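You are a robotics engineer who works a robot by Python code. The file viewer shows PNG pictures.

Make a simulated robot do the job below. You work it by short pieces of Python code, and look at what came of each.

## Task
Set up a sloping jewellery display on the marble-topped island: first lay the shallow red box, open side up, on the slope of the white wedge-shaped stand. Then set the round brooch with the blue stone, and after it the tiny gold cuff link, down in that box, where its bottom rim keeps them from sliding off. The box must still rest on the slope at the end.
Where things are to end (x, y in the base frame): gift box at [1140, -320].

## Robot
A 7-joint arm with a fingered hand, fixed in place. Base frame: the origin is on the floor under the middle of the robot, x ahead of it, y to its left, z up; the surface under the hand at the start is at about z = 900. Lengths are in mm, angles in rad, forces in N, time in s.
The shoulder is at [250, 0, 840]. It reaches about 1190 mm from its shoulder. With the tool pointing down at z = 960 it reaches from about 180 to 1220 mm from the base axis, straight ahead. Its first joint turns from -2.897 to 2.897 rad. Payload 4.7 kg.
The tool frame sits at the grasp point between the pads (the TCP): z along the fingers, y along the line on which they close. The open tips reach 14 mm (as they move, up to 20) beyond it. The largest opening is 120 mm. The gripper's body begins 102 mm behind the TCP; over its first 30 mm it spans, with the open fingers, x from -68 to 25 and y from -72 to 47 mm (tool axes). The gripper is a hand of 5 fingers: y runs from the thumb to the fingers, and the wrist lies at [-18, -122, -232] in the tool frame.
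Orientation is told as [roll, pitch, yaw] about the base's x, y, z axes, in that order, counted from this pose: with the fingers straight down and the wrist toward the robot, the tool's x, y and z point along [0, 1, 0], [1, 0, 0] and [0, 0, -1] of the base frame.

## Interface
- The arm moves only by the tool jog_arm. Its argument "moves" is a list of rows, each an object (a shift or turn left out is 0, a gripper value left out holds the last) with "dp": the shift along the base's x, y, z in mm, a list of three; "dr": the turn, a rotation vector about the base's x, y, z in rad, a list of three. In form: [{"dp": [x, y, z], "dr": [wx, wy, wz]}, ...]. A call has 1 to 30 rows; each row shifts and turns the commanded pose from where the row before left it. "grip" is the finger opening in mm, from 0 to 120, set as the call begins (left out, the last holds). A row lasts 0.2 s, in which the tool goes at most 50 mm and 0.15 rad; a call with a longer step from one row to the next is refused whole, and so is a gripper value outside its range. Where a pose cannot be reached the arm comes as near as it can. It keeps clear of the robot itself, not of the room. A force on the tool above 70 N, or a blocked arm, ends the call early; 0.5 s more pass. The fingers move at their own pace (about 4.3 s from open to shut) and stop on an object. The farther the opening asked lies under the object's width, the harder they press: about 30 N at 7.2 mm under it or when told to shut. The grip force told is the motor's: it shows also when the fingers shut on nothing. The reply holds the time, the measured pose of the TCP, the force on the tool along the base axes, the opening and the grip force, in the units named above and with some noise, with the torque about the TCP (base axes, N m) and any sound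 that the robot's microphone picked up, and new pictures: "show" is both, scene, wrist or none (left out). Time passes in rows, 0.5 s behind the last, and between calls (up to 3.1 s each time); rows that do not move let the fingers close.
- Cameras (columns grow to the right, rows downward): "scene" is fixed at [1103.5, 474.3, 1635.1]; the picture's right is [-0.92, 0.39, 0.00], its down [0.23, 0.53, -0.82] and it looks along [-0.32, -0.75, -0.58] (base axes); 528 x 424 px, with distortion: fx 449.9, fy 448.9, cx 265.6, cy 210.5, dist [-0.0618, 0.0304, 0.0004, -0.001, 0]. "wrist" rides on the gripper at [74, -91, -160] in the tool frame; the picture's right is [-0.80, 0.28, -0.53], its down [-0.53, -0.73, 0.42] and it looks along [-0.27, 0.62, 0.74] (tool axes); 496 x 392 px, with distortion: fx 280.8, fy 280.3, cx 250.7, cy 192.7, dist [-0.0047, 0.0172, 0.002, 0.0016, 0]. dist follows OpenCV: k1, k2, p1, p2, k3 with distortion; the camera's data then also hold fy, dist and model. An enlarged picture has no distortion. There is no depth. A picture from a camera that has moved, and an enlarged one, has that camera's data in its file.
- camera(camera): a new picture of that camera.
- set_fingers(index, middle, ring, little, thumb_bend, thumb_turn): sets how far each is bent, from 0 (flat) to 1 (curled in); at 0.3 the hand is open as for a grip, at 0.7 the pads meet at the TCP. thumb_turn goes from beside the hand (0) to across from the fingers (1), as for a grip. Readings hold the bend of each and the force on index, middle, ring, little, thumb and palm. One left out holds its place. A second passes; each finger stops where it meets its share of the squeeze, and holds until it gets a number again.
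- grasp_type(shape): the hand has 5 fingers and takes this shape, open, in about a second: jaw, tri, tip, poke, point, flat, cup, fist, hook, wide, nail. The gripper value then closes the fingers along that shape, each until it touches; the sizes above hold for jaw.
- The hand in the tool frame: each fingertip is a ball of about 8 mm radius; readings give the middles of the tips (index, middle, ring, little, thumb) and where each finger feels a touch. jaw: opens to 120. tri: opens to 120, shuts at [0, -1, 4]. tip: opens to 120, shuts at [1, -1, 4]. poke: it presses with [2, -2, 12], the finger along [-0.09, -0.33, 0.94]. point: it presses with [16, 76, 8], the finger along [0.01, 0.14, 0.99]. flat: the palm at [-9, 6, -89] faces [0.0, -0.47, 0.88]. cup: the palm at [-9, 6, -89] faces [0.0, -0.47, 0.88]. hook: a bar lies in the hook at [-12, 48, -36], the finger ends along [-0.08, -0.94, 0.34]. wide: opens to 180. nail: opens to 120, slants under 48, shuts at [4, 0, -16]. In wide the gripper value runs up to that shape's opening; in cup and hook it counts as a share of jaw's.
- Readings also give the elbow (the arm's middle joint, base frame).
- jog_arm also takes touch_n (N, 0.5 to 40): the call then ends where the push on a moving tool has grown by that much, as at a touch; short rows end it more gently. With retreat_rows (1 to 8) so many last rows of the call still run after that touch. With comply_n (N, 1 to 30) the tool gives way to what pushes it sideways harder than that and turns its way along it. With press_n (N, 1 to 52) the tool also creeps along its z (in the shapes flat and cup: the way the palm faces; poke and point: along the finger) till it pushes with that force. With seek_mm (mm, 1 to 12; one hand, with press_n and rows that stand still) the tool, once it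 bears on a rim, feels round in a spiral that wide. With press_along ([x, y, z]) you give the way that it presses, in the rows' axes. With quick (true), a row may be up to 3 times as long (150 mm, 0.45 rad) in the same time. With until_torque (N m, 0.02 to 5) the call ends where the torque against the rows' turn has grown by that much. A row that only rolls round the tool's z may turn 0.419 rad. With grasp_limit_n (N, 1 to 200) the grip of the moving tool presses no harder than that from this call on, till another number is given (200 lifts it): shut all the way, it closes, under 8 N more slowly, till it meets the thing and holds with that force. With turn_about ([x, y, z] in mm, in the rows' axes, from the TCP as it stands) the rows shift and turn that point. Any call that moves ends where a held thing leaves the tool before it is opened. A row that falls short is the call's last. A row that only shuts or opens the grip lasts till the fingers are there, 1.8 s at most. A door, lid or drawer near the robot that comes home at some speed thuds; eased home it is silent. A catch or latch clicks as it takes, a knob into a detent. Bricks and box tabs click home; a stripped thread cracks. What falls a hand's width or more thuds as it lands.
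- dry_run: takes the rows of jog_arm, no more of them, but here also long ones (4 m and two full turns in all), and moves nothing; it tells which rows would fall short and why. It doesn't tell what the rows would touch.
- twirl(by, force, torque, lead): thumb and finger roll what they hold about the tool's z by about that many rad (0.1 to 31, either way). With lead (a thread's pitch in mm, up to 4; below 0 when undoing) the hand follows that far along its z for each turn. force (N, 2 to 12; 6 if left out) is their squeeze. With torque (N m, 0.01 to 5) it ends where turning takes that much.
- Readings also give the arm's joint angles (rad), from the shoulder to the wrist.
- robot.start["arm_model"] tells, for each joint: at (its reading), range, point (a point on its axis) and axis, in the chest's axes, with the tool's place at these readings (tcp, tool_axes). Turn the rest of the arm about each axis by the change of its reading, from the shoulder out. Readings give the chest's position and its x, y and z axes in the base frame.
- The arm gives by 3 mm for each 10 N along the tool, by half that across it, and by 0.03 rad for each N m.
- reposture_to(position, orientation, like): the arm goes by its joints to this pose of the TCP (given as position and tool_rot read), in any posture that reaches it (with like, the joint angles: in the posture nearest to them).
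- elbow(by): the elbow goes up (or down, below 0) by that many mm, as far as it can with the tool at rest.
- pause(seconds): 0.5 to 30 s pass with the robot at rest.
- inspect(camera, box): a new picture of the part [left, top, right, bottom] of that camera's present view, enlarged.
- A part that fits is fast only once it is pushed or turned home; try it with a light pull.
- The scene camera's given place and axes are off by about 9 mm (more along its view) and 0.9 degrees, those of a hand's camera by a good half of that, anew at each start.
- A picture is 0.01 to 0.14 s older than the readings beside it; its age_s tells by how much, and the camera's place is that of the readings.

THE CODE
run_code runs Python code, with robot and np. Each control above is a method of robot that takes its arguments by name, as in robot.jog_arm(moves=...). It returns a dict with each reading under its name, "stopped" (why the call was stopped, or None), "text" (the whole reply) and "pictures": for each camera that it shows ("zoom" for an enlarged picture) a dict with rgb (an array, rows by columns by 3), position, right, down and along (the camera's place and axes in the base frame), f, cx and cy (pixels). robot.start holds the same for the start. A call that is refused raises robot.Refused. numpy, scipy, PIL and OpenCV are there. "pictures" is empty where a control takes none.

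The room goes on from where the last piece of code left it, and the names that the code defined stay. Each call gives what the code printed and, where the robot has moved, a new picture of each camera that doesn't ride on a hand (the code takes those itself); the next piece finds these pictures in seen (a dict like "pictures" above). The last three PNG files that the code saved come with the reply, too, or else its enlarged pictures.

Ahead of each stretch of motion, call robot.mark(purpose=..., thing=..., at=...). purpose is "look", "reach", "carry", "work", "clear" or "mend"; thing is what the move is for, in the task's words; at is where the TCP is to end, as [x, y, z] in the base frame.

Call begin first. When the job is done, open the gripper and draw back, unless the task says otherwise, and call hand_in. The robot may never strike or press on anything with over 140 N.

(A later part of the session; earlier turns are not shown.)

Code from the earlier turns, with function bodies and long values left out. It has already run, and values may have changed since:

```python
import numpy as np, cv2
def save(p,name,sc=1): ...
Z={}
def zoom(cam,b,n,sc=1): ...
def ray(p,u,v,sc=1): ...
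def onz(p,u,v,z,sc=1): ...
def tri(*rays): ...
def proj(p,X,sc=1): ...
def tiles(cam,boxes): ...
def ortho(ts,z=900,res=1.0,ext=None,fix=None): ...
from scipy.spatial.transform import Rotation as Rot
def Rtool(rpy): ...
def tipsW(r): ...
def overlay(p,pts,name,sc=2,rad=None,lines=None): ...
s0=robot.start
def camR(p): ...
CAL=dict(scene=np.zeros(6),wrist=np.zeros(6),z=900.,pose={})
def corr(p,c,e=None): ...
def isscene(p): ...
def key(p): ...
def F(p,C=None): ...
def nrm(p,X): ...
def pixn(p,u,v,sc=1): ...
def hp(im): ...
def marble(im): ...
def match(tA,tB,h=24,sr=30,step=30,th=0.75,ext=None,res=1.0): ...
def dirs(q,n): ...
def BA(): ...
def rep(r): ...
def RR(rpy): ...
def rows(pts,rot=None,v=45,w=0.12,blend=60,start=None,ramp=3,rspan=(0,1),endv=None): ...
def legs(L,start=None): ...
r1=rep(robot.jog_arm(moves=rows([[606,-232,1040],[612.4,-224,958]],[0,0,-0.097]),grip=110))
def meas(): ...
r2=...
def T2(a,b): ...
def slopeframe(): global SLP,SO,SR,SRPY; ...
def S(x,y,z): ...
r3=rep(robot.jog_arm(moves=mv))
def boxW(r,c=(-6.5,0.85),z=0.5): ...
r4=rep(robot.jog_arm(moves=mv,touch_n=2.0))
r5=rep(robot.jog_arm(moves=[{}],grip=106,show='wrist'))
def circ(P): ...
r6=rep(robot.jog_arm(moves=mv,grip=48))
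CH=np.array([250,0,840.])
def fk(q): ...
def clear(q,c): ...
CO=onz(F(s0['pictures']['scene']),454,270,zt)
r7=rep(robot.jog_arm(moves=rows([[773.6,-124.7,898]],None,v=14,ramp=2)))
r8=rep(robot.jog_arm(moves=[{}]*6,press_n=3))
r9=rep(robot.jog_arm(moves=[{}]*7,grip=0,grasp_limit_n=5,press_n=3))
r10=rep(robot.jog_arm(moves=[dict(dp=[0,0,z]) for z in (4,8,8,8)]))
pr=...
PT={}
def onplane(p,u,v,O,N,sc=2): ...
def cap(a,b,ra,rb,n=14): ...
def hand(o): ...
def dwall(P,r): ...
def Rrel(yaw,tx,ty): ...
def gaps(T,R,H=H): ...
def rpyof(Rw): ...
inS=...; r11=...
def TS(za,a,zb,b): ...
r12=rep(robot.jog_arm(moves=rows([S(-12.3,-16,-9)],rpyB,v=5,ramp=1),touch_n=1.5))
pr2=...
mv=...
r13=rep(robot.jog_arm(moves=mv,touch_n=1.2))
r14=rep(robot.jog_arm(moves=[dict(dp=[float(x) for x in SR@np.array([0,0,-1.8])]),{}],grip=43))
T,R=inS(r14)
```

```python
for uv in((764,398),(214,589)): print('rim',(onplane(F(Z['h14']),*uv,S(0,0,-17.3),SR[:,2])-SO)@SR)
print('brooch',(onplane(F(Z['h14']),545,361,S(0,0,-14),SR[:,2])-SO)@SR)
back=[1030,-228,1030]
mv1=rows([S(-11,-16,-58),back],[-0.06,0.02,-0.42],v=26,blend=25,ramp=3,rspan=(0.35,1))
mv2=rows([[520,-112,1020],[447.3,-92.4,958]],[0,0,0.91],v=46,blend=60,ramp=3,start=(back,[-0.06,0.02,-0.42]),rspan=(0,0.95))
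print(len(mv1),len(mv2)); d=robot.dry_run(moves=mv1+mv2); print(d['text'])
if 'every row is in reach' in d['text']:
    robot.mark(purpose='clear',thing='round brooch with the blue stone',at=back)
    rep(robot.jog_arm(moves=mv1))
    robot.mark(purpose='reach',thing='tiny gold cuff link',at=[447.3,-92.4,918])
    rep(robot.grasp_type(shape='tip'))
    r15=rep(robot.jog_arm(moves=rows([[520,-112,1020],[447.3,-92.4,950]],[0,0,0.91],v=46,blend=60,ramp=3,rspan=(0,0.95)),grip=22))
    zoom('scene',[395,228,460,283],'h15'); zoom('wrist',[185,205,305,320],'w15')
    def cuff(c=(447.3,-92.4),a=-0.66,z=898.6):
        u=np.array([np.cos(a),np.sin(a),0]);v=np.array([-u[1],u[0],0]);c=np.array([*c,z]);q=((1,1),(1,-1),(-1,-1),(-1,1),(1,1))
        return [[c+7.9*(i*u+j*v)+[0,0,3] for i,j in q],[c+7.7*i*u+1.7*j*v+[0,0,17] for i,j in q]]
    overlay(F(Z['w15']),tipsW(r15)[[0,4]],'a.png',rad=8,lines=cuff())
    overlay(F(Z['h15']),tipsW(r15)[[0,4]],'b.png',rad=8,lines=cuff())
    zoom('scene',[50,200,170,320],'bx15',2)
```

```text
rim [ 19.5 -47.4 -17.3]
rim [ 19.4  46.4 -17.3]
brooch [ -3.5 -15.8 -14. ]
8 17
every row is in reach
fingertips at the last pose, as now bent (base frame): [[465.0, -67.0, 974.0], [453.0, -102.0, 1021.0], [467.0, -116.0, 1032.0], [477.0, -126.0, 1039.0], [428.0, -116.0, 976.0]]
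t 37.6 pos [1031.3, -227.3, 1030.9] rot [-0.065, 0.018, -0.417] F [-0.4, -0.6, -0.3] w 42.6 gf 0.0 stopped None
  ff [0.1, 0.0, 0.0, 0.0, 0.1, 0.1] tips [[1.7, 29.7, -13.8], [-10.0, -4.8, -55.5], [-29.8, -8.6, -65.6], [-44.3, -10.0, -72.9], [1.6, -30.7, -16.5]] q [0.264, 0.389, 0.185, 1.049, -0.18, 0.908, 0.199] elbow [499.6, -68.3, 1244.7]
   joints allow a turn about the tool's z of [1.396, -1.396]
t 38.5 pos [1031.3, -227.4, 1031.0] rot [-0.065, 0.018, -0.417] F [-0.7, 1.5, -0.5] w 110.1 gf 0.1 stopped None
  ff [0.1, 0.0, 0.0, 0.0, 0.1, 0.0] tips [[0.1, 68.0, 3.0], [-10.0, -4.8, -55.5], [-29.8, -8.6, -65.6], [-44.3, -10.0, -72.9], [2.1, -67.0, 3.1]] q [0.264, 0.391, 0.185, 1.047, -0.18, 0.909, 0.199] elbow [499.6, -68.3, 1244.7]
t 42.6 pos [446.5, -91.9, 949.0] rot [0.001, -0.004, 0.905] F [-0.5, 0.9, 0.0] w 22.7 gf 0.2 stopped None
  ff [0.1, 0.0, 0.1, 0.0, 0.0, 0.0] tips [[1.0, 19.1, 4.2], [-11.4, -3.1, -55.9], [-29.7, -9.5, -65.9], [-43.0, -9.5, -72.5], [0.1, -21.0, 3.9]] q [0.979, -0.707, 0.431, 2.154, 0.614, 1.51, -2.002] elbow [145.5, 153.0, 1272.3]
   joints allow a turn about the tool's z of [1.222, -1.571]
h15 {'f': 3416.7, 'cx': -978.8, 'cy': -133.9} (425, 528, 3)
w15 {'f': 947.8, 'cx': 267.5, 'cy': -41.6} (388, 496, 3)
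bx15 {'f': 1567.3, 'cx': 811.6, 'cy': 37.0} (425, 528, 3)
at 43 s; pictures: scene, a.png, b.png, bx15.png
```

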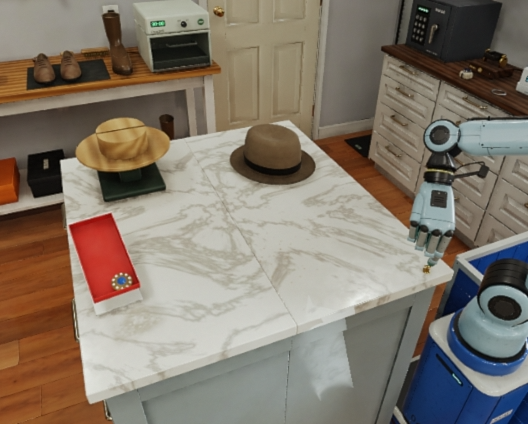

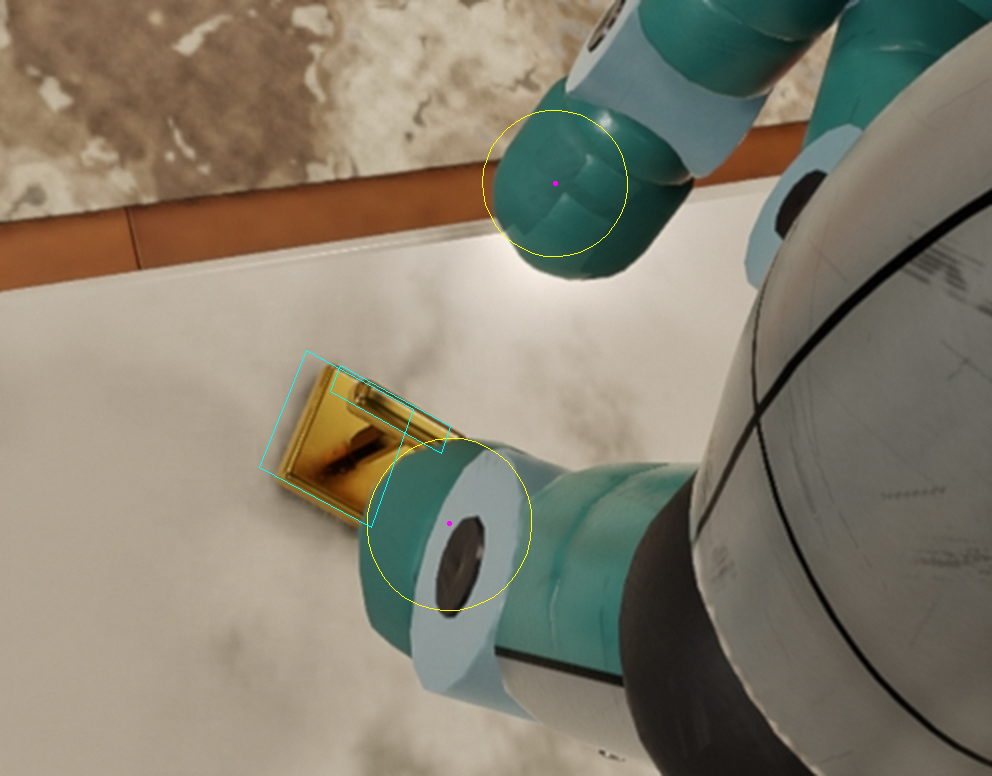

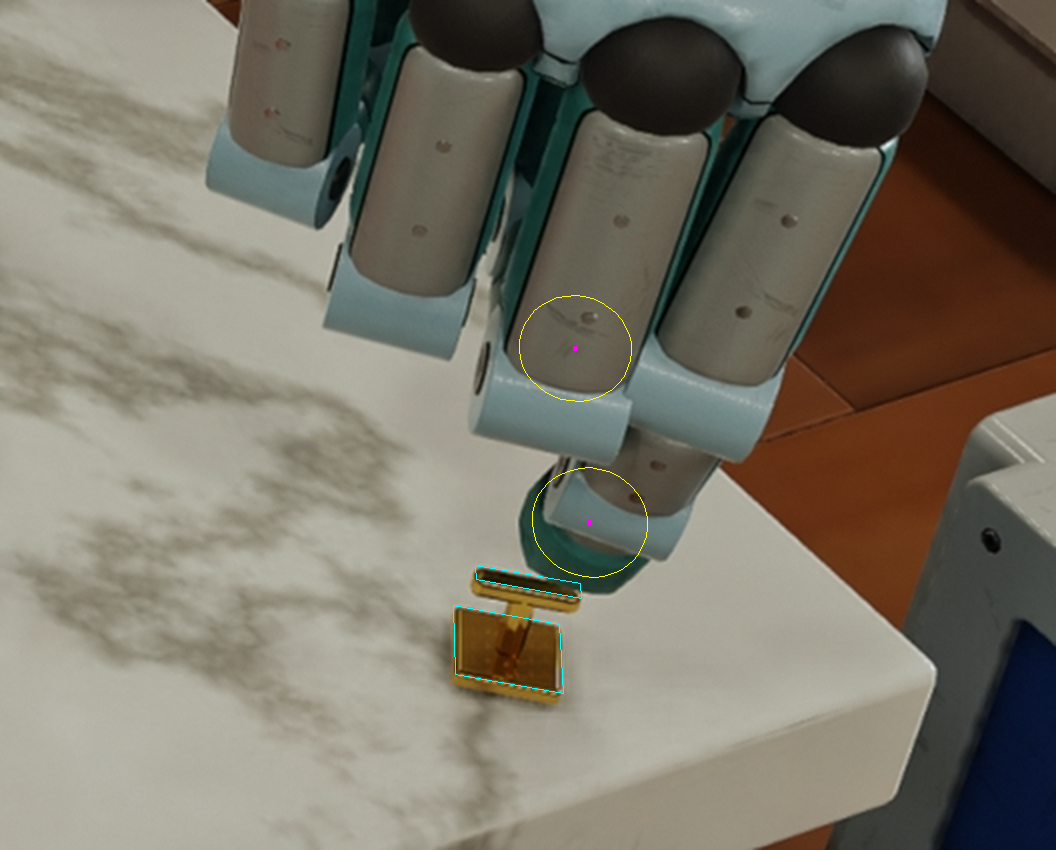

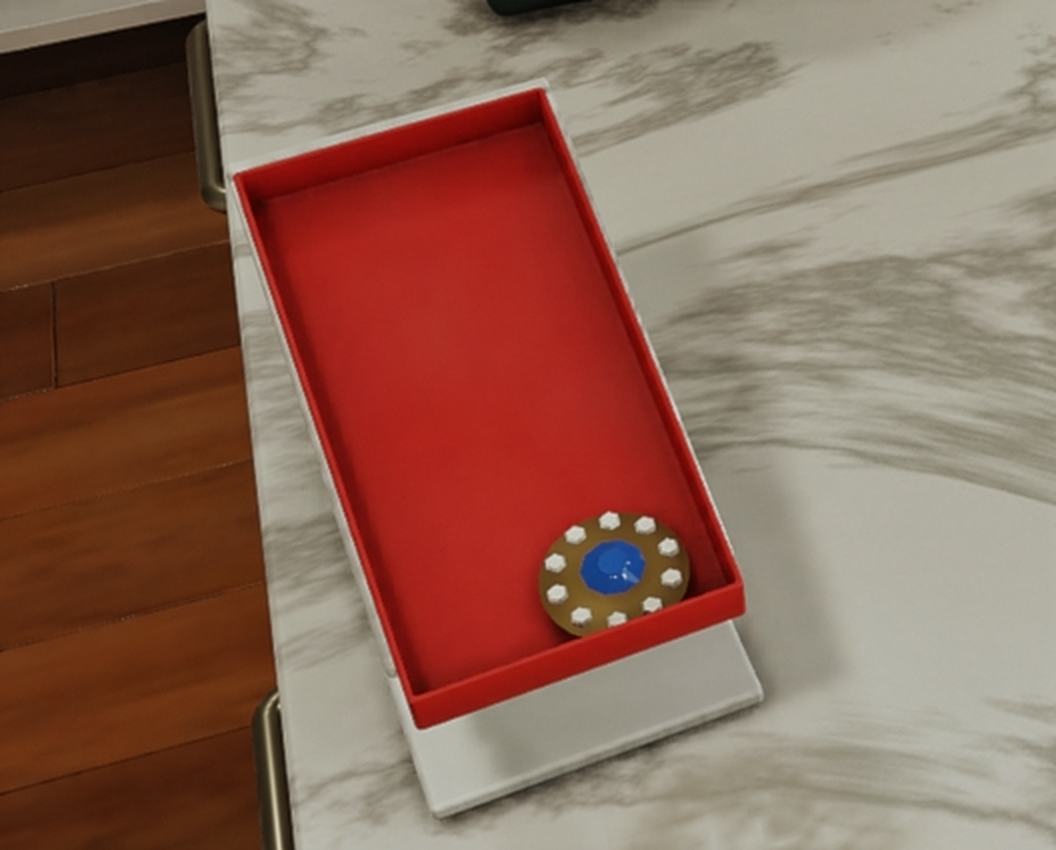

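```python
prs=[(Z['w'],s0),(Z['w1'],r1),(Z['w2'],r2),(Z['w3'],r3),(Z['w4'],r4),(Z['w5'],r5),(Z['w6'],r6),(Z['w7'],r7),(Z['w8'],r8),(Z['w9'],r9),(Z['w10'],r10),(Z['w11'],r11),(Z['w12'],r12),(Z['w13'],r13),(Z['w14'],r14),(Z['w15'],r15)]
tm=np.array([Rtool(r['tool_rot']).T@(p['position']-r['position']) for p,r in prs]); Rm=Rot.from_matrix([Rtool(r['tool_rot']).T@camR(p) for p,r in prs])
print(tm, tm.mean(0), tm.std(0)); MT=tm.mean(0); MR=Rm.mean().as_matrix(); print((Rm*Rm.mean().inv()).as_rotvec().std(0)*1000)
def TC(p):
    q=dict(p); q.update(position=MT,right=MR[:,0],down=MR[:,1],along=MR[:,2]); o,R=corr(q,CAL['wrist']); q.update(position=o,right=R[:,0],down=R[:,1],along=R[:,2]); return q
def toolfromcam(p):
    R=camR(p)@MR.T; return p['position']-R@MT,R
print(toolfromcam(Z['w15'])[0],fk(r15['joint angles'])[0],r15['position'])
overlay(TC(Z['w15']),np.array(r15['fingertips'])[[0,4]],'a.png',rad=9)
zoom('wrist',[210,250,260,295],'w15z',2)
for k,a,b in(('plate +x+y',(599,529),(327,366)),('plate +x-y',(598,415),(277,478)),('bar +x',(629,357),(358,392))):
    X,e=tri(ray(F(Z['cl']),*a,2),ray(F(Z['w15']),*b,2)); P,R=toolfromcam(Z['w15']); print(k,X,e,(X-P)@R)
for uv in((744,581),(408,699),(235,175),(544,87)): print('rim',(onplane(F(Z['bx15']),*uv,S(0,0,-17.3),SR[:,2])-SO)@SR)
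```

```text
[[  73.6  -91.3 -161.3]
 [  74.1  -89.9 -158.9]
 [  73.3  -89.3 -158.8]
 [  72.3  -89.6 -159.2]
 [  73.5  -91.7 -159.5]
 [  73.4  -91.9 -159.3]
 [  74.   -89.  -161.4]
 [  73.6  -89.4 -161.7]
 [  72.   -88.2 -161.7]
 [  71.9  -88.2 -161.7]
 [  72.8  -91.9 -161.3]
 [  73.2  -90.6 -161.2]
 [  71.3  -91.  -160. ]
 [  72.7  -90.8 -160.1]
 [  72.4  -90.9 -159.4]
 [  72.5  -90.2 -161.2]] [  72.9  -90.3 -160.4] [0.8 1.2 1.1]
[1.  1.  1.2]
[446.7 -92.  949.6] [446.2 -91.6 949.6] [446.5, -91.9, 949.0]
w15z {'f': 2423.1, 'cx': 383.8, 'cy': -494.9} (388, 496, 3)
plate +x+y [447.1 -82.5 901.9] [1.4, 1.4] [ 5.5  7.6 47.7]
plate +x-y [437.2 -94.4 902. ] [1.3, 1.3] [ 5.9 -7.9 47.6]
bar +x [442.5 -88.6 916.1] [1.3, 1.3] [ 5.3  0.  33.6]
rim [ 18.9 -47.7 -17.3]
rim [ 19.2  46.8 -17.3]
rim [-172.2   47.7  -17.3]
rim [-173.2  -46.3  -17.3]
at 43 s; pictures: a.png, w15z.png
```

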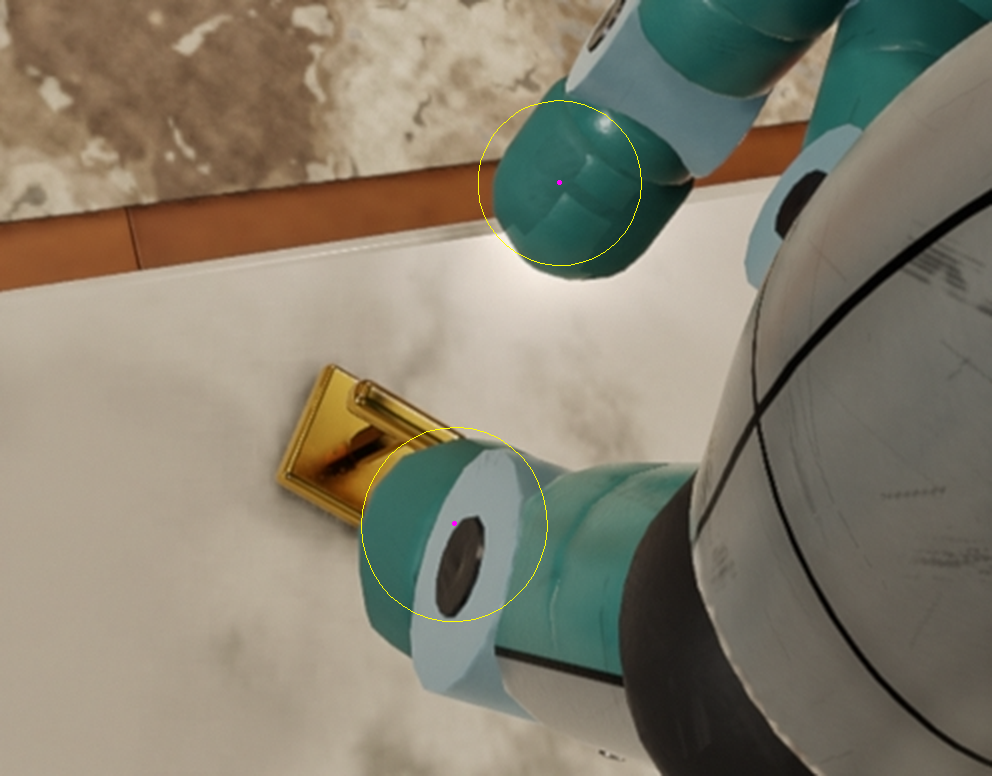

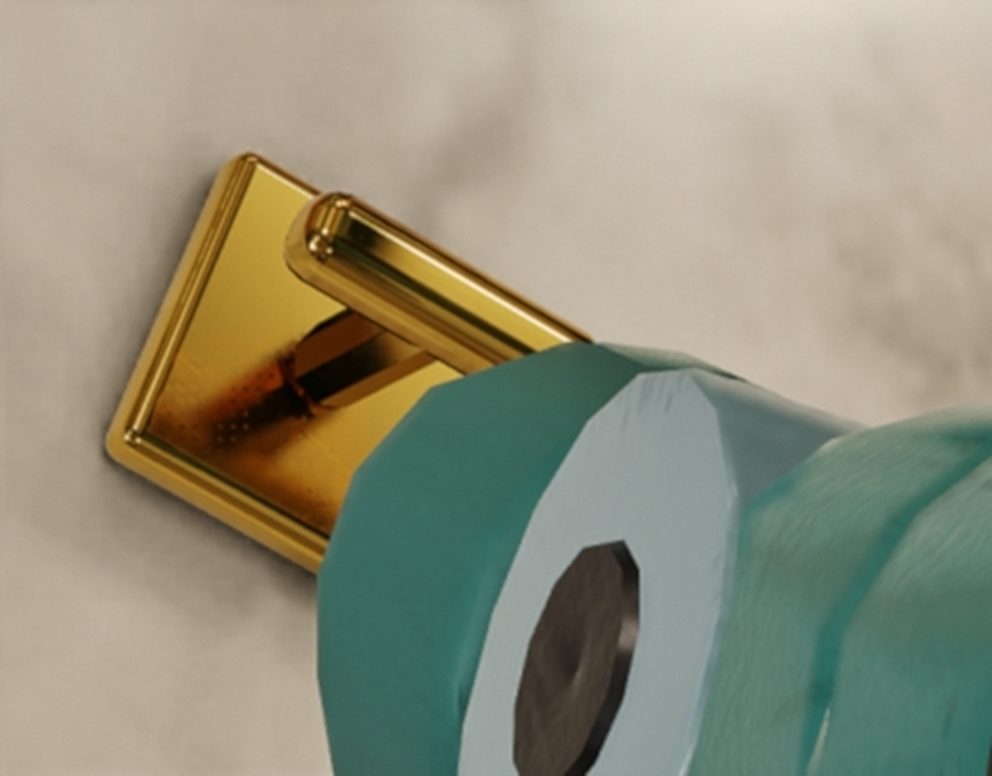

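```python
q=TC(Z['w15z'])
print([onplane(q,*uv,np.array([0,0,46.7]),np.array([0,0,1.])) for uv in((247,152),(117,443))])
P,R=toolfromcam(Z['w15']); P=(P+np.array(r15['position']))/2
tg=P+R@[-1.7,0.9,0]; tg[2]=917; tg=tg+(np.array(r15['position'])-P)
robot.mark(purpose='reach',thing='tiny gold cuff link',at=[float(x) for x in tg])
r16=rep(robot.jog_arm(moves=rows([tg],[0,0,0.90],v=11,ramp=2)))
zoom('scene',[405,245,450,283],'h16'); zoom('wrist',[205,205,295,310],'w16')
overlay(TC(Z['w16']),np.array(r16['fingertips'])[[0,4]],'a.png',rad=8.5,lines=[[[7.9*i,7.9*j-1,14.3] for i,j in((1,1),(1,-1),(-1,-1),(-1,1),(1,1))],[[7.7*i,1.7*j-1,0.3] for i,j in((1,1),(1,-1),(-1,-1),(-1,1),(1,1))]])
overlay(F(Z['h16']),tipsW(r16)[[0,4]],'b.png',rad=8,lines=cuff())
```

```text
[array([ 3.9,  7.3, 46.7]), array([ 4.5, -8.3, 46.7])]
t 43.9 pos [449.0, -93.1, 918.0] rot [0.004, 0.005, 0.899] F [0.2, -0.2, 0.2] w 23.5 gf 0.1 stopped None
  ff [0.0, 0.0, 0.0, 0.1, 0.1, 0.0] tips [[1.0, 19.1, 4.2], [-11.4, -3.1, -55.9], [-29.7, -9.5, -65.9], [-43.0, -9.5, -72.5], [0.1, -21.0, 3.9]] q [0.967, -0.707, 0.468, 2.19, 0.614, 1.436, -2.026] elbow [151.5, 145.1, 1274.4]
   joints allow a turn about the tool's z of [1.222, -1.571]
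h16 {'f': 4943.5, 'cx': -1532.8, 'cy': -382.7} (425, 528, 3)
w16 {'f': 1037.4, 'cx': 250.6, 'cy': -45.6} (388, 496, 3)
at 44 s; pictures: scene, w16.png, a.png, b.png
```

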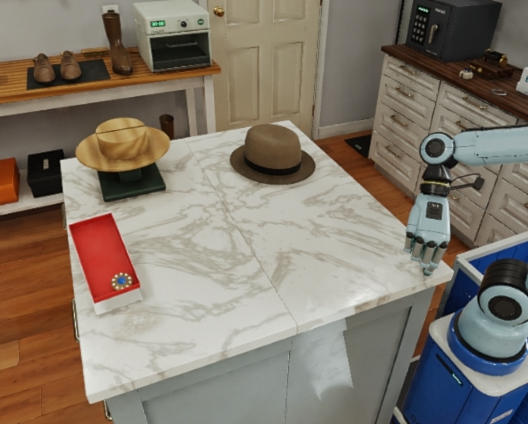

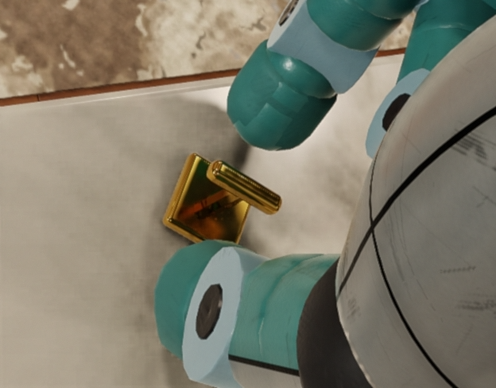

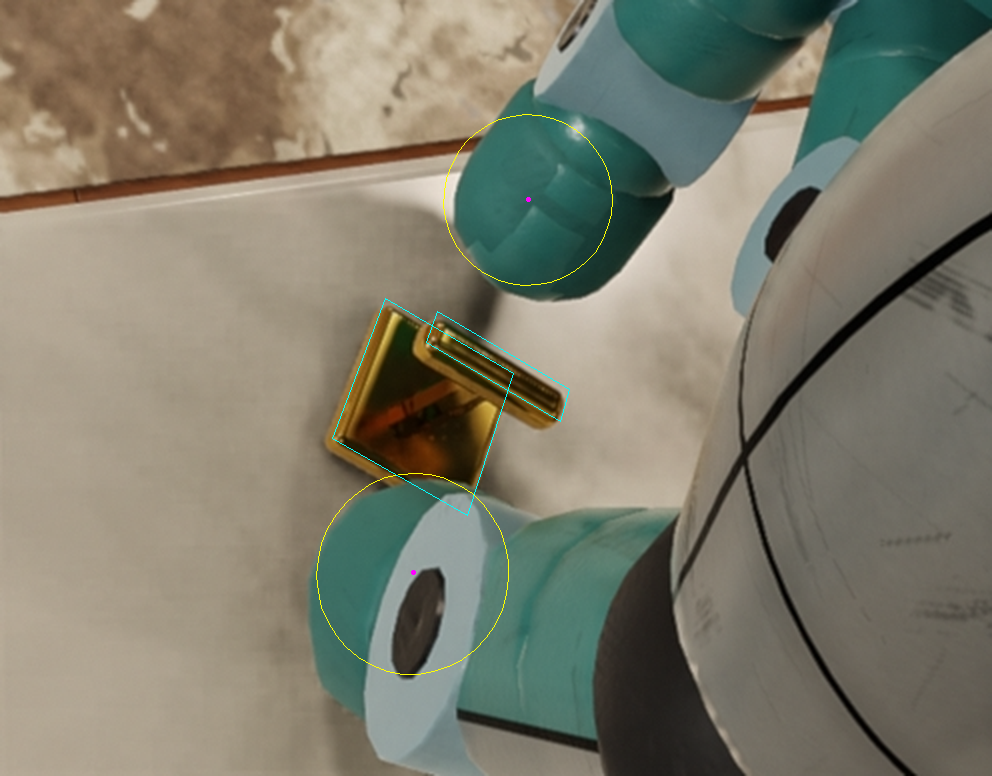

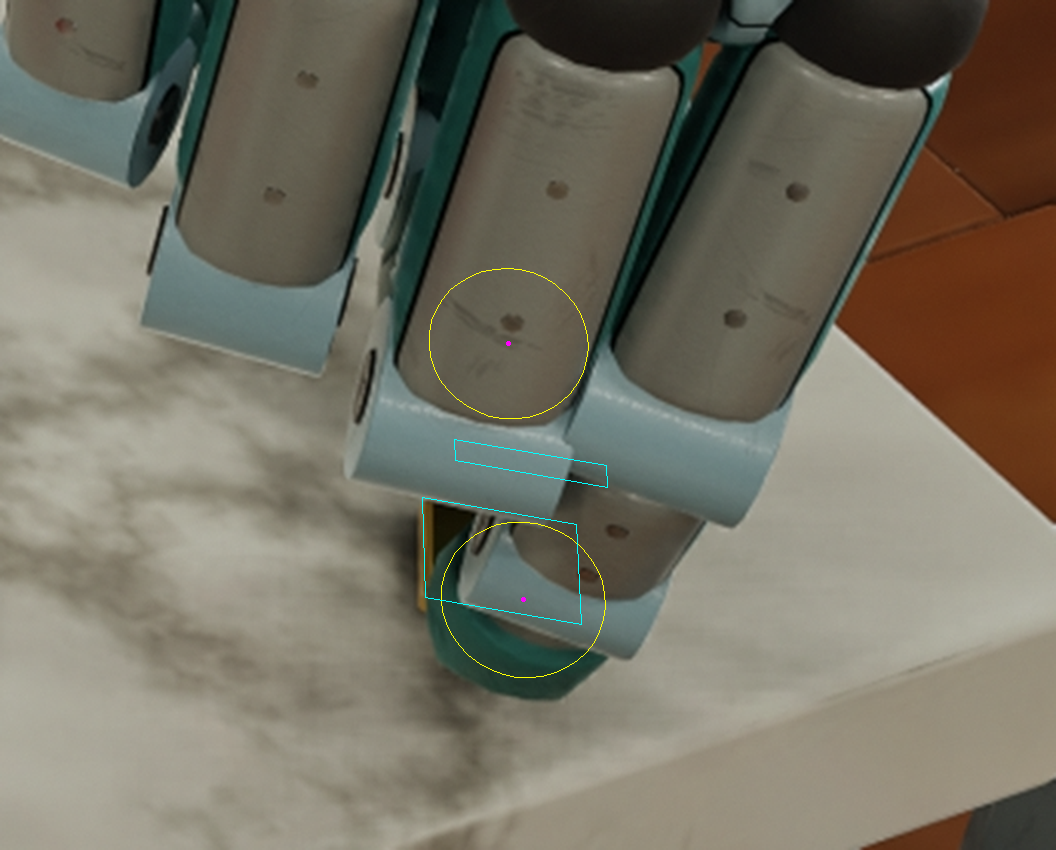

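```python
r17=rep(robot.jog_arm(moves=[{}],grip=0,grasp_limit_n=5))
zoom('wrist',[205,205,295,310],'w17',2)
```

```text
t 45.4 pos [449.0, -93.0, 917.6] rot [0.002, 0.005, 0.899] F [0.9, 0.2, -0.6] w 13.7 gf 4.8 stopped None
  ff [4.6, 0.1, 0.0, 0.0, 4.6, 0.0] tips [[0.5, 15.8, 4.0], [-10.2, -3.7, -62.9], [-30.0, -7.8, -72.5], [-42.9, -9.2, -78.8], [-0.2, -13.6, 2.7]] q [0.967, -0.709, 0.469, 2.19, 0.614, 1.436, -2.028] elbow [151.5, 145.1, 1274.4]
   mean force [-0.05, -0.12, 0.12]
   touch [[1.0, 9.1, 4.2], None, None, None, [-0.1, -7.3, 3.0]]
   joints allow a turn about the tool's z of [1.222, -1.571]
w17 {'f': 1037.4, 'cx': 250.6, 'cy': -45.6} (388, 496, 3)
at 45 s; pictures: scene, w17.png
```

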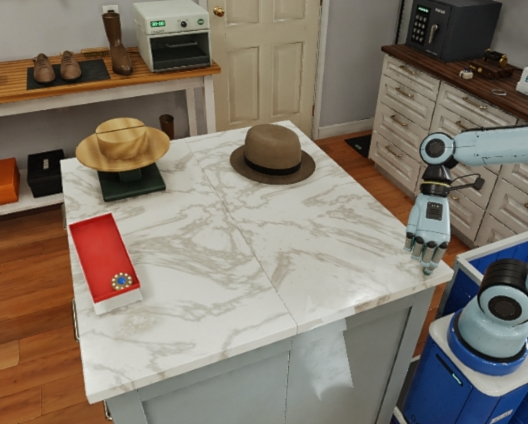

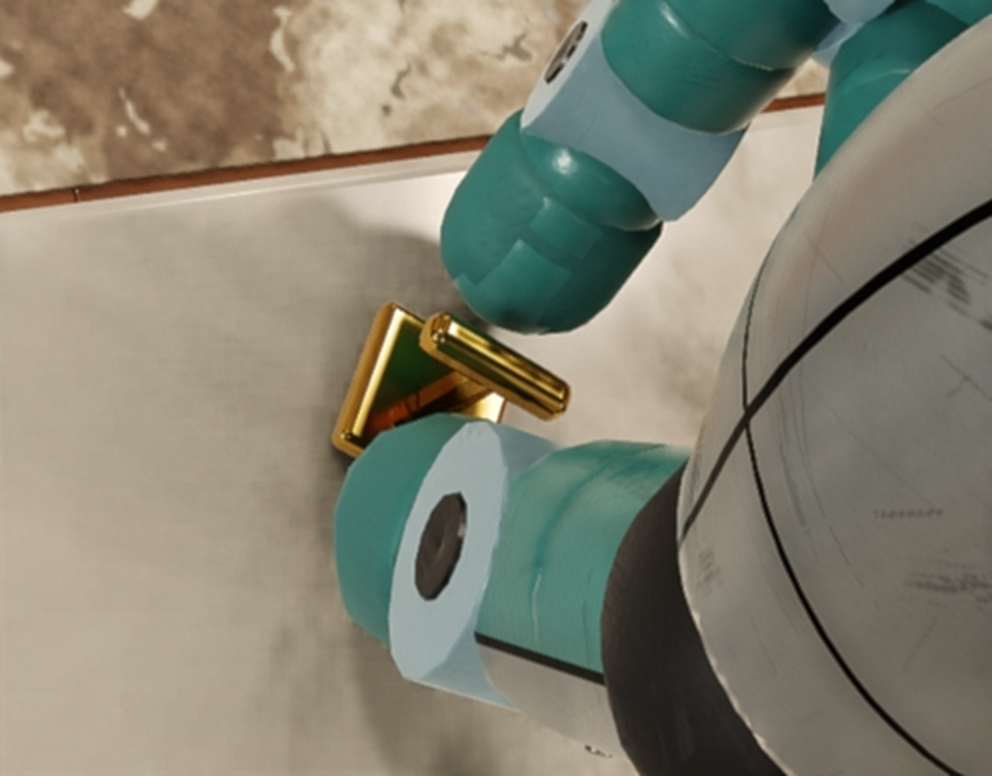

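```python
TCf=np.array([5.3,14.5,-22.3]); placeC=S(*TCf); preC=S(*(TCf-[0,0,22])); print(placeC,np.linalg.norm(preC+SR@[-18,-122,-232]-CH))
mv=rows([[453,-96,1005],[1100,-228,1036],preC],SRPY,v=42,blend=55,rspan=(0.05,0.85),ramp=4); print(len(mv))
d=robot.dry_run(moves=mv); print(d['text'])
RIM=np.array([S(x,y,-17.3) for x,y in((19.3,-47.3),(19.3,46.4),(-172.8,47.4),(-172.8,-46.2),(19.3,-47.3))])
tt=np.linspace(0,2*np.pi,40); BRS=np.array([S(-3.8+21.2*np.cos(a),-15.8+21.2*np.sin(a),-6.2) for a in tt])
SQ=((1,1),(1,-1),(-1,-1),(-1,1),(1,1))
def cuffW(r): return [np.array(r['position'])+np.array(L)@Rtool(r['tool_rot']).T for L in([[7.9*i,7.9*j,15] for i,j in SQ],[[7.7*i,1.7*j,0.8] for i,j in SQ])]
if 'every row is in reach' in d['text']:
    robot.mark(purpose='carry',thing='tiny gold cuff link',at=[float(x) for x in placeC])
    r18=rep(robot.jog_arm(moves=mv))
    print('corner',clear(r18['joint angles'],CO),inS(r18)[0])
    zoom('scene',[70,248,155,316],'h18'); zoom('wrist',[150,170,330,360],'w18')
    overlay(F(Z['w18']),tipsW(r18)[[0,4]],'a.png',rad=8,lines=[RIM,BRS]+cuffW(r18))
    overlay(F(Z['h18']),tipsW(r18)[[0,4]],'b.png',rad=8,lines=[RIM,BRS]+cuffW(r18))
```

```text
[1139.4 -236.3  982. ] 875.0002702055137
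23
every row is in reach
fingertips at the last pose, as now bent (base frame): [[1153.0, -229.0, 998.0], [1133.0, -220.0, 1067.0], [1130.0, -236.0, 1082.0], [1131.0, -247.0, 1091.0], [1124.0, -232.0, 1000.0]]
t 50.7 pos [1137.0, -229.7, 1003.5] rot [-0.318, -0.005, 0.11] F [0.3, -0.6, -0.4] w 14.9 gf 5.3 stopped None
  ff [4.5, 0.1, 0.0, 0.1, 4.6, 0.0] tips [[0.9, 14.9, 3.6], [-9.9, -3.0, -68.3], [-28.4, -6.0, -75.8], [-44.1, -6.9, -82.3], [-0.2, -13.6, 2.7]] q [0.243, 0.656, 0.131, 0.756, -0.031, 0.887, -0.45] elbow [591.7, -84.3, 1176.3]
   touch [[0.7, 8.8, 4.3], None, None, None, [-0.2, -6.9, 2.3]]
   joints allow a turn about the tool's z of [1.571, -0.524]
corner 87.18685575493652 [  5.   12.9 -44.9]
h18 {'f': 2730.4, 'cx': 1201.5, 'cy': -226.8} (425, 528, 3)
w18 {'f': 573.8, 'cx': 270.1, 'cy': 46.6} (388, 496, 3)
at 51 s; pictures: scene, w18.png, a.png, b.png
```

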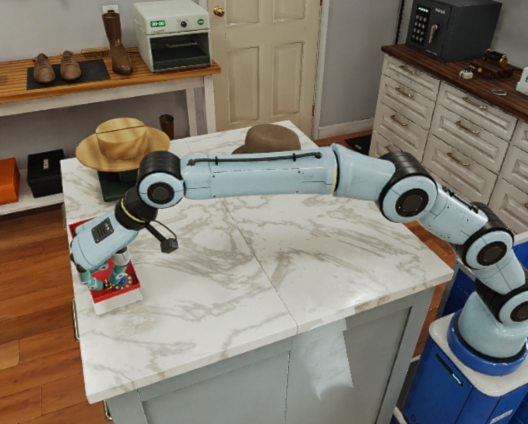

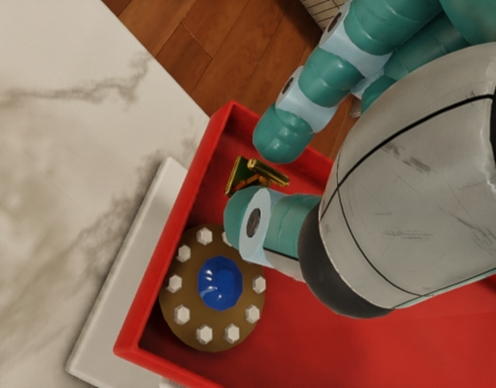

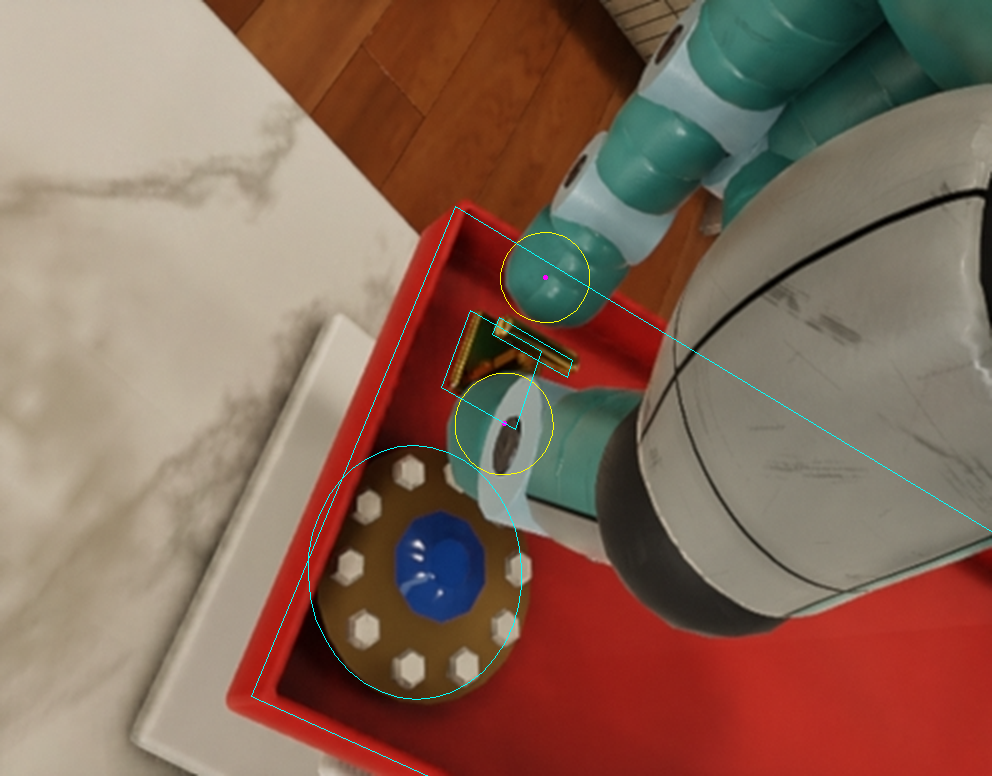

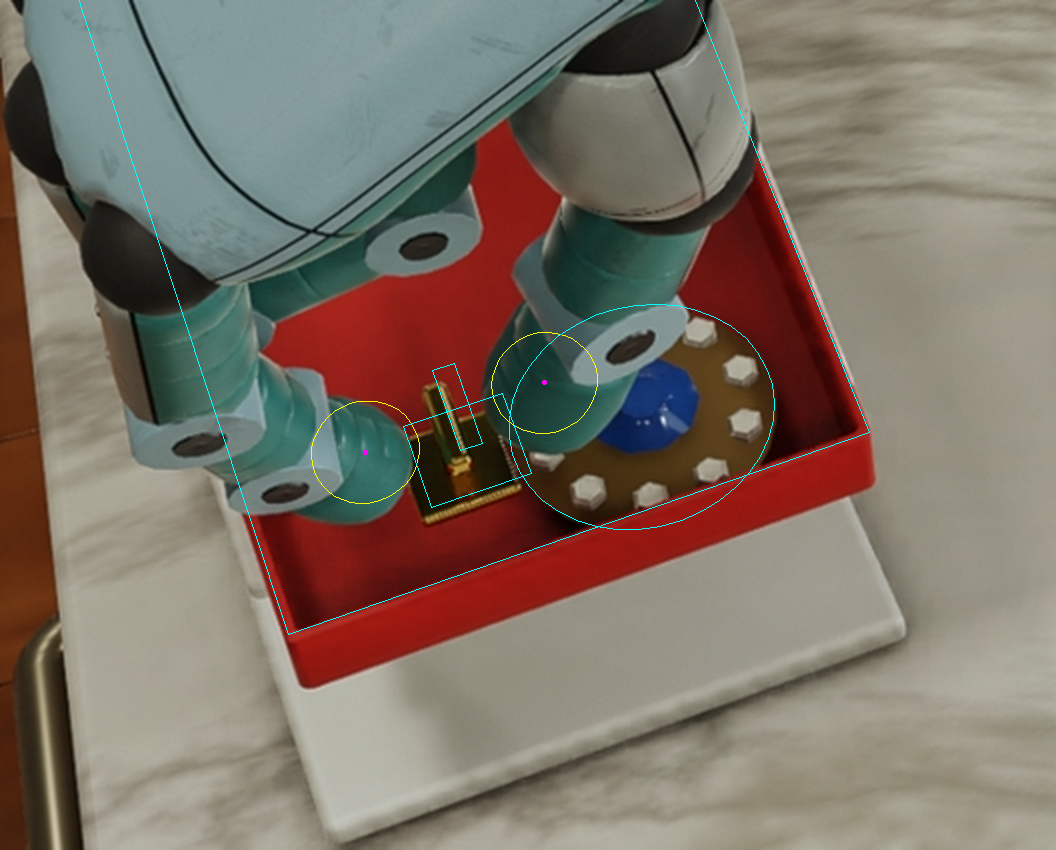

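```python
mv=[dict(dp=[float(x) for x in SR@np.array([-0.16,0.1,s])]) for s in(3,4.5,4,3,1.5)]
r19=rep(robot.jog_arm(moves=mv,touch_n=1.3))
print(inS(r19)[0])
zoom('scene',[80,262,150,316],'h19',2); zoom('wrist',[170,175,310,330],'w19',2)
```

```text
t 52.2 pos [1140.0, -235.1, 987.6] rot [-0.317, -0.005, 0.11] F [0.1, -0.2, -0.4] w 14.9 gf 4.7 stopped None
  ff [4.6, 0.0, 0.0, 0.1, 4.6, 0.1] tips [[0.9, 14.9, 3.6], [-9.9, -3.0, -68.3], [-28.4, -6.0, -75.8], [-44.1, -6.9, -82.3], [-0.2, -13.6, 2.7]] q [0.25, 0.653, 0.148, 0.775, -0.026, 0.853, -0.457] elbow [590.0, -87.0, 1175.1]
   touch [[1.4, 8.8, 4.4], None, None, None, [0.3, -6.8, 2.6]]
   joints allow a turn about the tool's z of [1.571, -0.524]
[  4.6  15.3 -28. ]
h19 {'f': 3315.5, 'cx': 1383.0, 'cy': -372.8} (425, 528, 3)
w19 {'f': 702.9, 'cx': 275.0, 'cy': 44.5} (388, 496, 3)
at 52 s; pictures: scene, h19.png, w19.png
```

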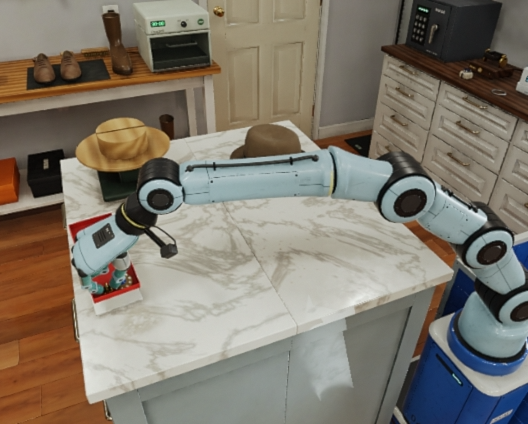

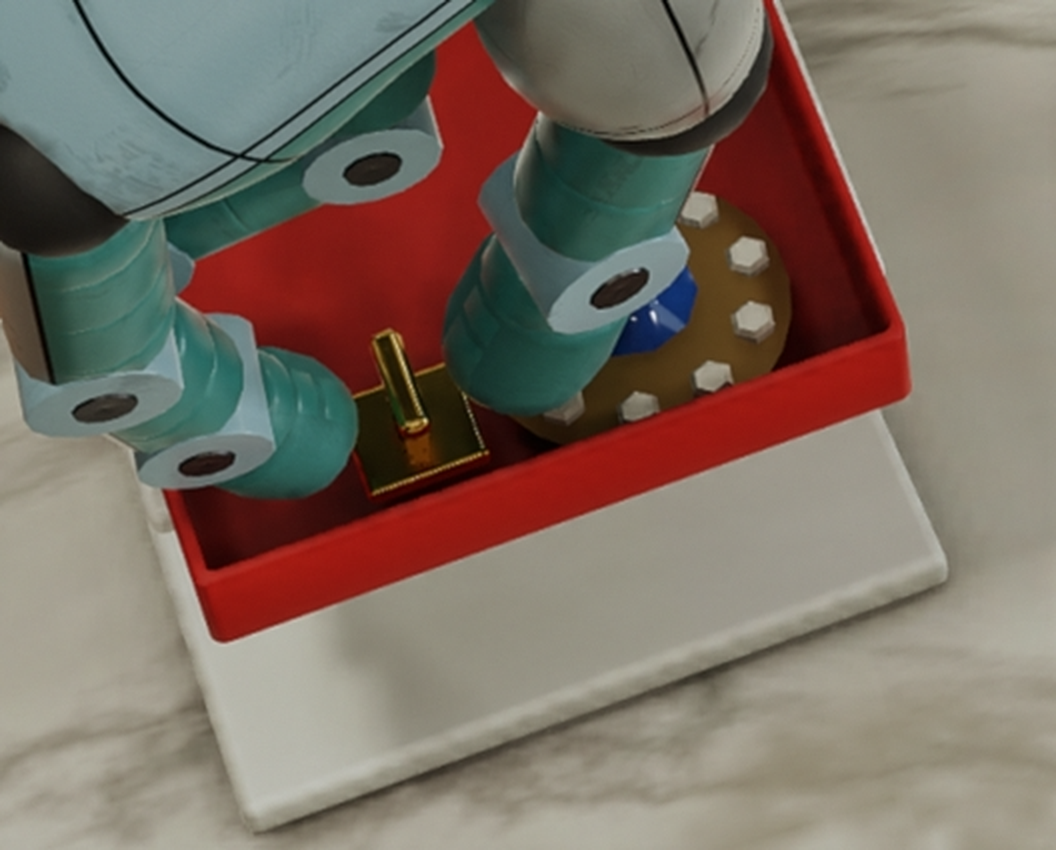

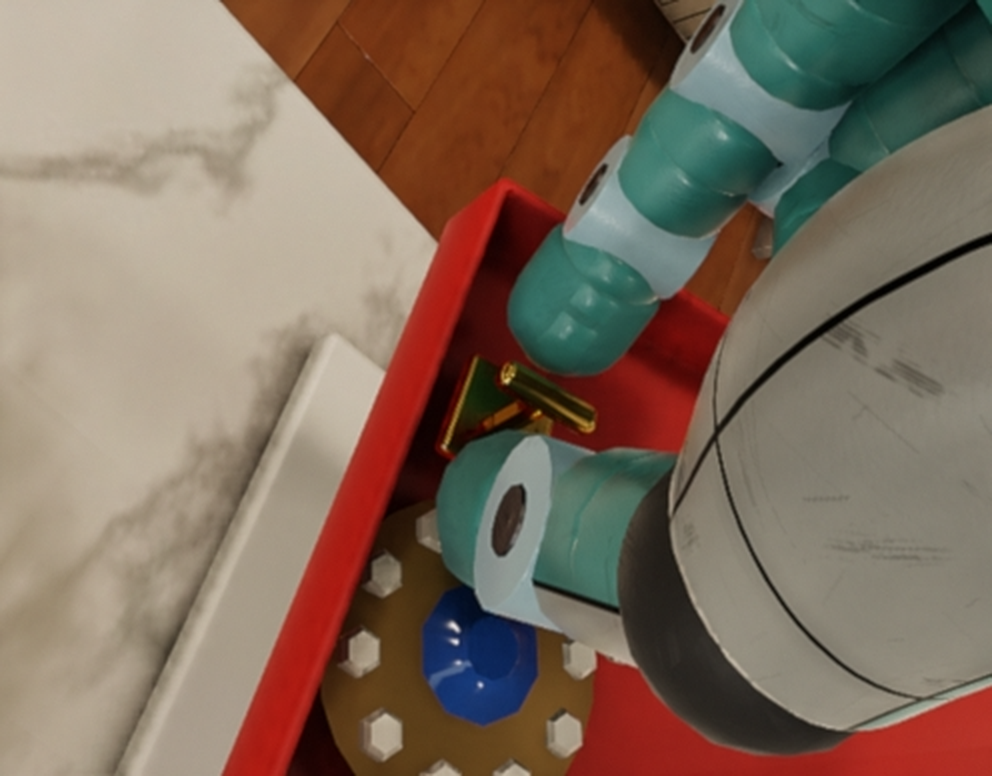

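```python
def sp(zn,uv,z): return (onplane(F(Z[zn]),*uv,S(0,0,z),SR[:,2])-SO)@SR
print('bar',sp('h19',(401,378),-25.7),'plate',sp('h19',(371,495),-11.5),sp('h19',(489,453),-11.5),'DIP',sp('h19',(207,464),-41))
mv=[dict(dp=[float(x) for x in SR@np.array([0,-0.15,s])]) for s in(1.5,1.3,1,0.7,0.6,0.5)]
r20=rep(robot.jog_arm(moves=mv,touch_n=1.0))
print(inS(r20)[0])
zoom('scene',[80,262,150,316],'h20',2); zoom('wrist',[170,175,310,330],'w20',2)
```

```text
bar [  5.8  15.5 -25.7] plate [ 13.3  23.1 -11.5] [ 13.1   7.5 -11.5] DIP [ 17.1  41.5 -41. ]
t 53.5 pos [1139.0, -236.0, 985.9] rot [-0.318, -0.005, 0.11] F [0.0, -0.2, 0.2] w 14.8 gf 4.7 stopped stopped in row 4: the force on the tool changed by as much as was asked; the commanded pose now lies on the row's line, as far along as the tool got
  ff [4.7, 0.0, 0.0, 0.0, 4.9, 0.0] tips [[0.9, 14.9, 3.6], [-9.9, -3.0, -68.3], [-28.4, -6.0, -75.8], [-44.1, -6.9, -82.3], [1.4, -14.2, 2.6]] q [0.251, 0.653, 0.148, 0.777, -0.026, 0.852, -0.457] elbow [589.7, -89.4, 1171.5]
   touch [[0.6, 9.4, 3.6], None, None, None, [0.8, -7.3, 4.2]]
   joints allow a turn about the tool's z of [1.571, -0.524]
   stopped in row 4 the force on the tool changed by as much as was asked; the commanded pose now lies on the row's line, as far along as the tool got
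[  4.4  14.2 -26.1]
h20 {'f': 3315.5, 'cx': 1383.0, 'cy': -372.8} (425, 528, 3)
w20 {'f': 702.9, 'cx': 275.0, 'cy': 44.5} (388, 496, 3)
at 55 s; pictures: scene, h20.png, w20.png
```

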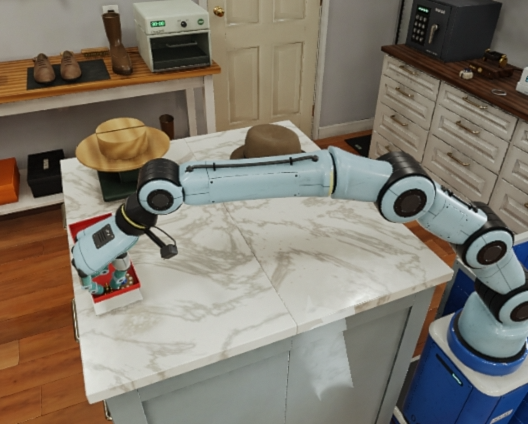

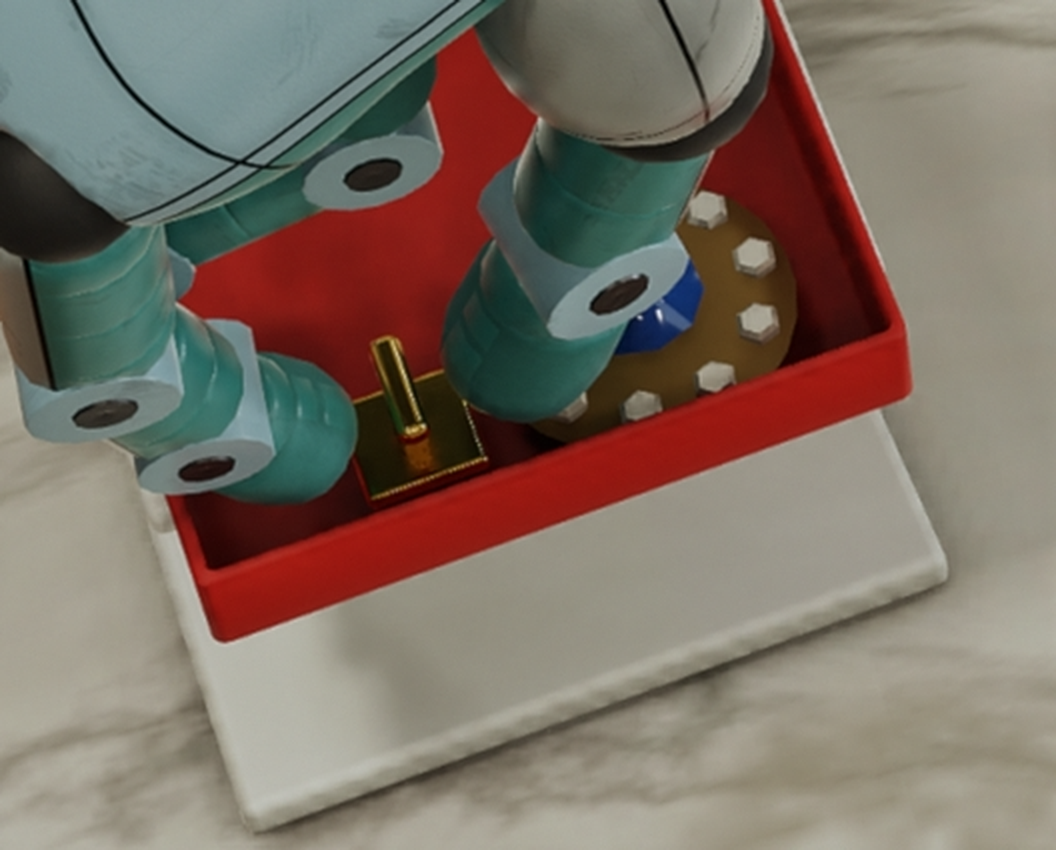

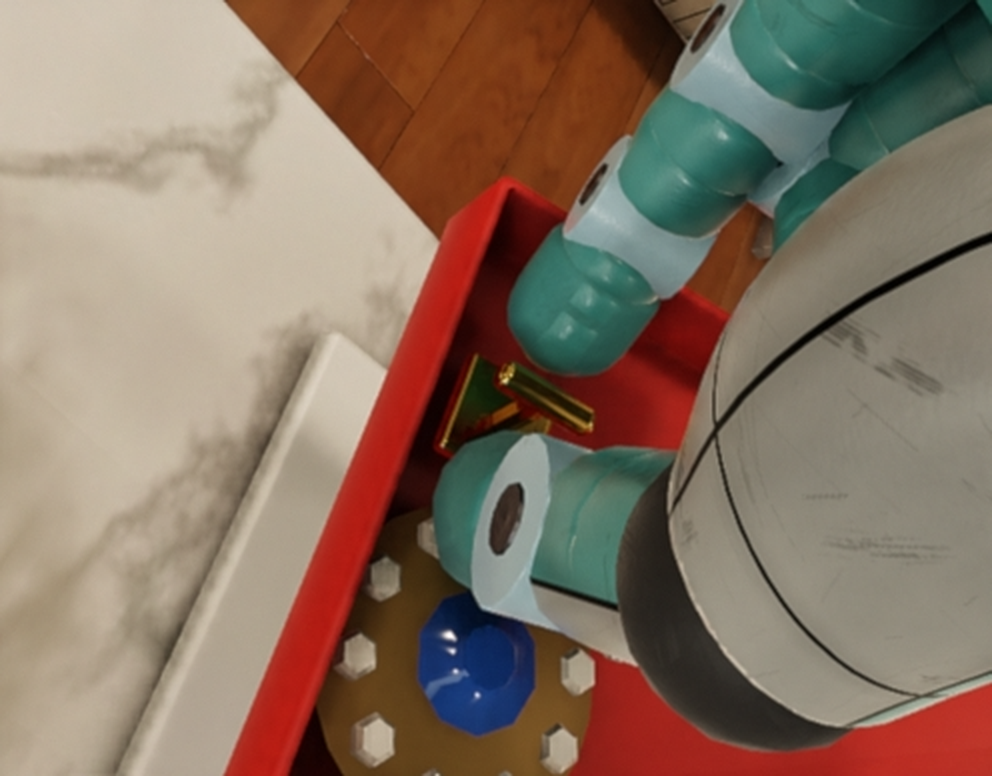

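```python
robot.mark(purpose='clear',thing='tiny gold cuff link',at=[1010,-215,1085])
r21=rep(robot.jog_arm(moves=[dict(dp=[float(x) for x in SR@np.array([0,1.3,0])]),{}],grip=19.5))
print(inS(r21)[0])
zoom('scene',[80,262,150,316],'h21',2); zoom('wrist',[170,175,310,330],'w21',2)
```

```text
t 56.6 pos [1139.0, -236.0, 986.0] rot [-0.318, -0.005, 0.11] F [0.2, 0.1, 1.4] w 18.2 gf 0.1 stopped None
  ff [0.0, 0.1, 0.1, 0.1, 0.6, 0.0] tips [[1.2, 18.3, 5.4], [-9.9, -3.0, -68.3], [-28.4, -6.0, -75.8], [-44.1, -6.9, -82.3], [0.0, -17.3, 2.5]] q [0.251, 0.653, 0.15, 0.777, -0.024, 0.852, -0.457] elbow [589.7, -89.4, 1171.5]
   touch [None, None, None, None, [0.8, -19.7, 13.8]]
   joints allow a turn about the tool's z of [1.571, -0.524]
[  4.3  14.2 -26.2]
h21 {'f': 3315.5, 'cx': 1383.0, 'cy': -372.8} (425, 528, 3)
w21 {'f': 702.9, 'cx': 275.0, 'cy': 44.5} (388, 496, 3)
at 57 s; pictures: scene, h21.png, w21.png
```

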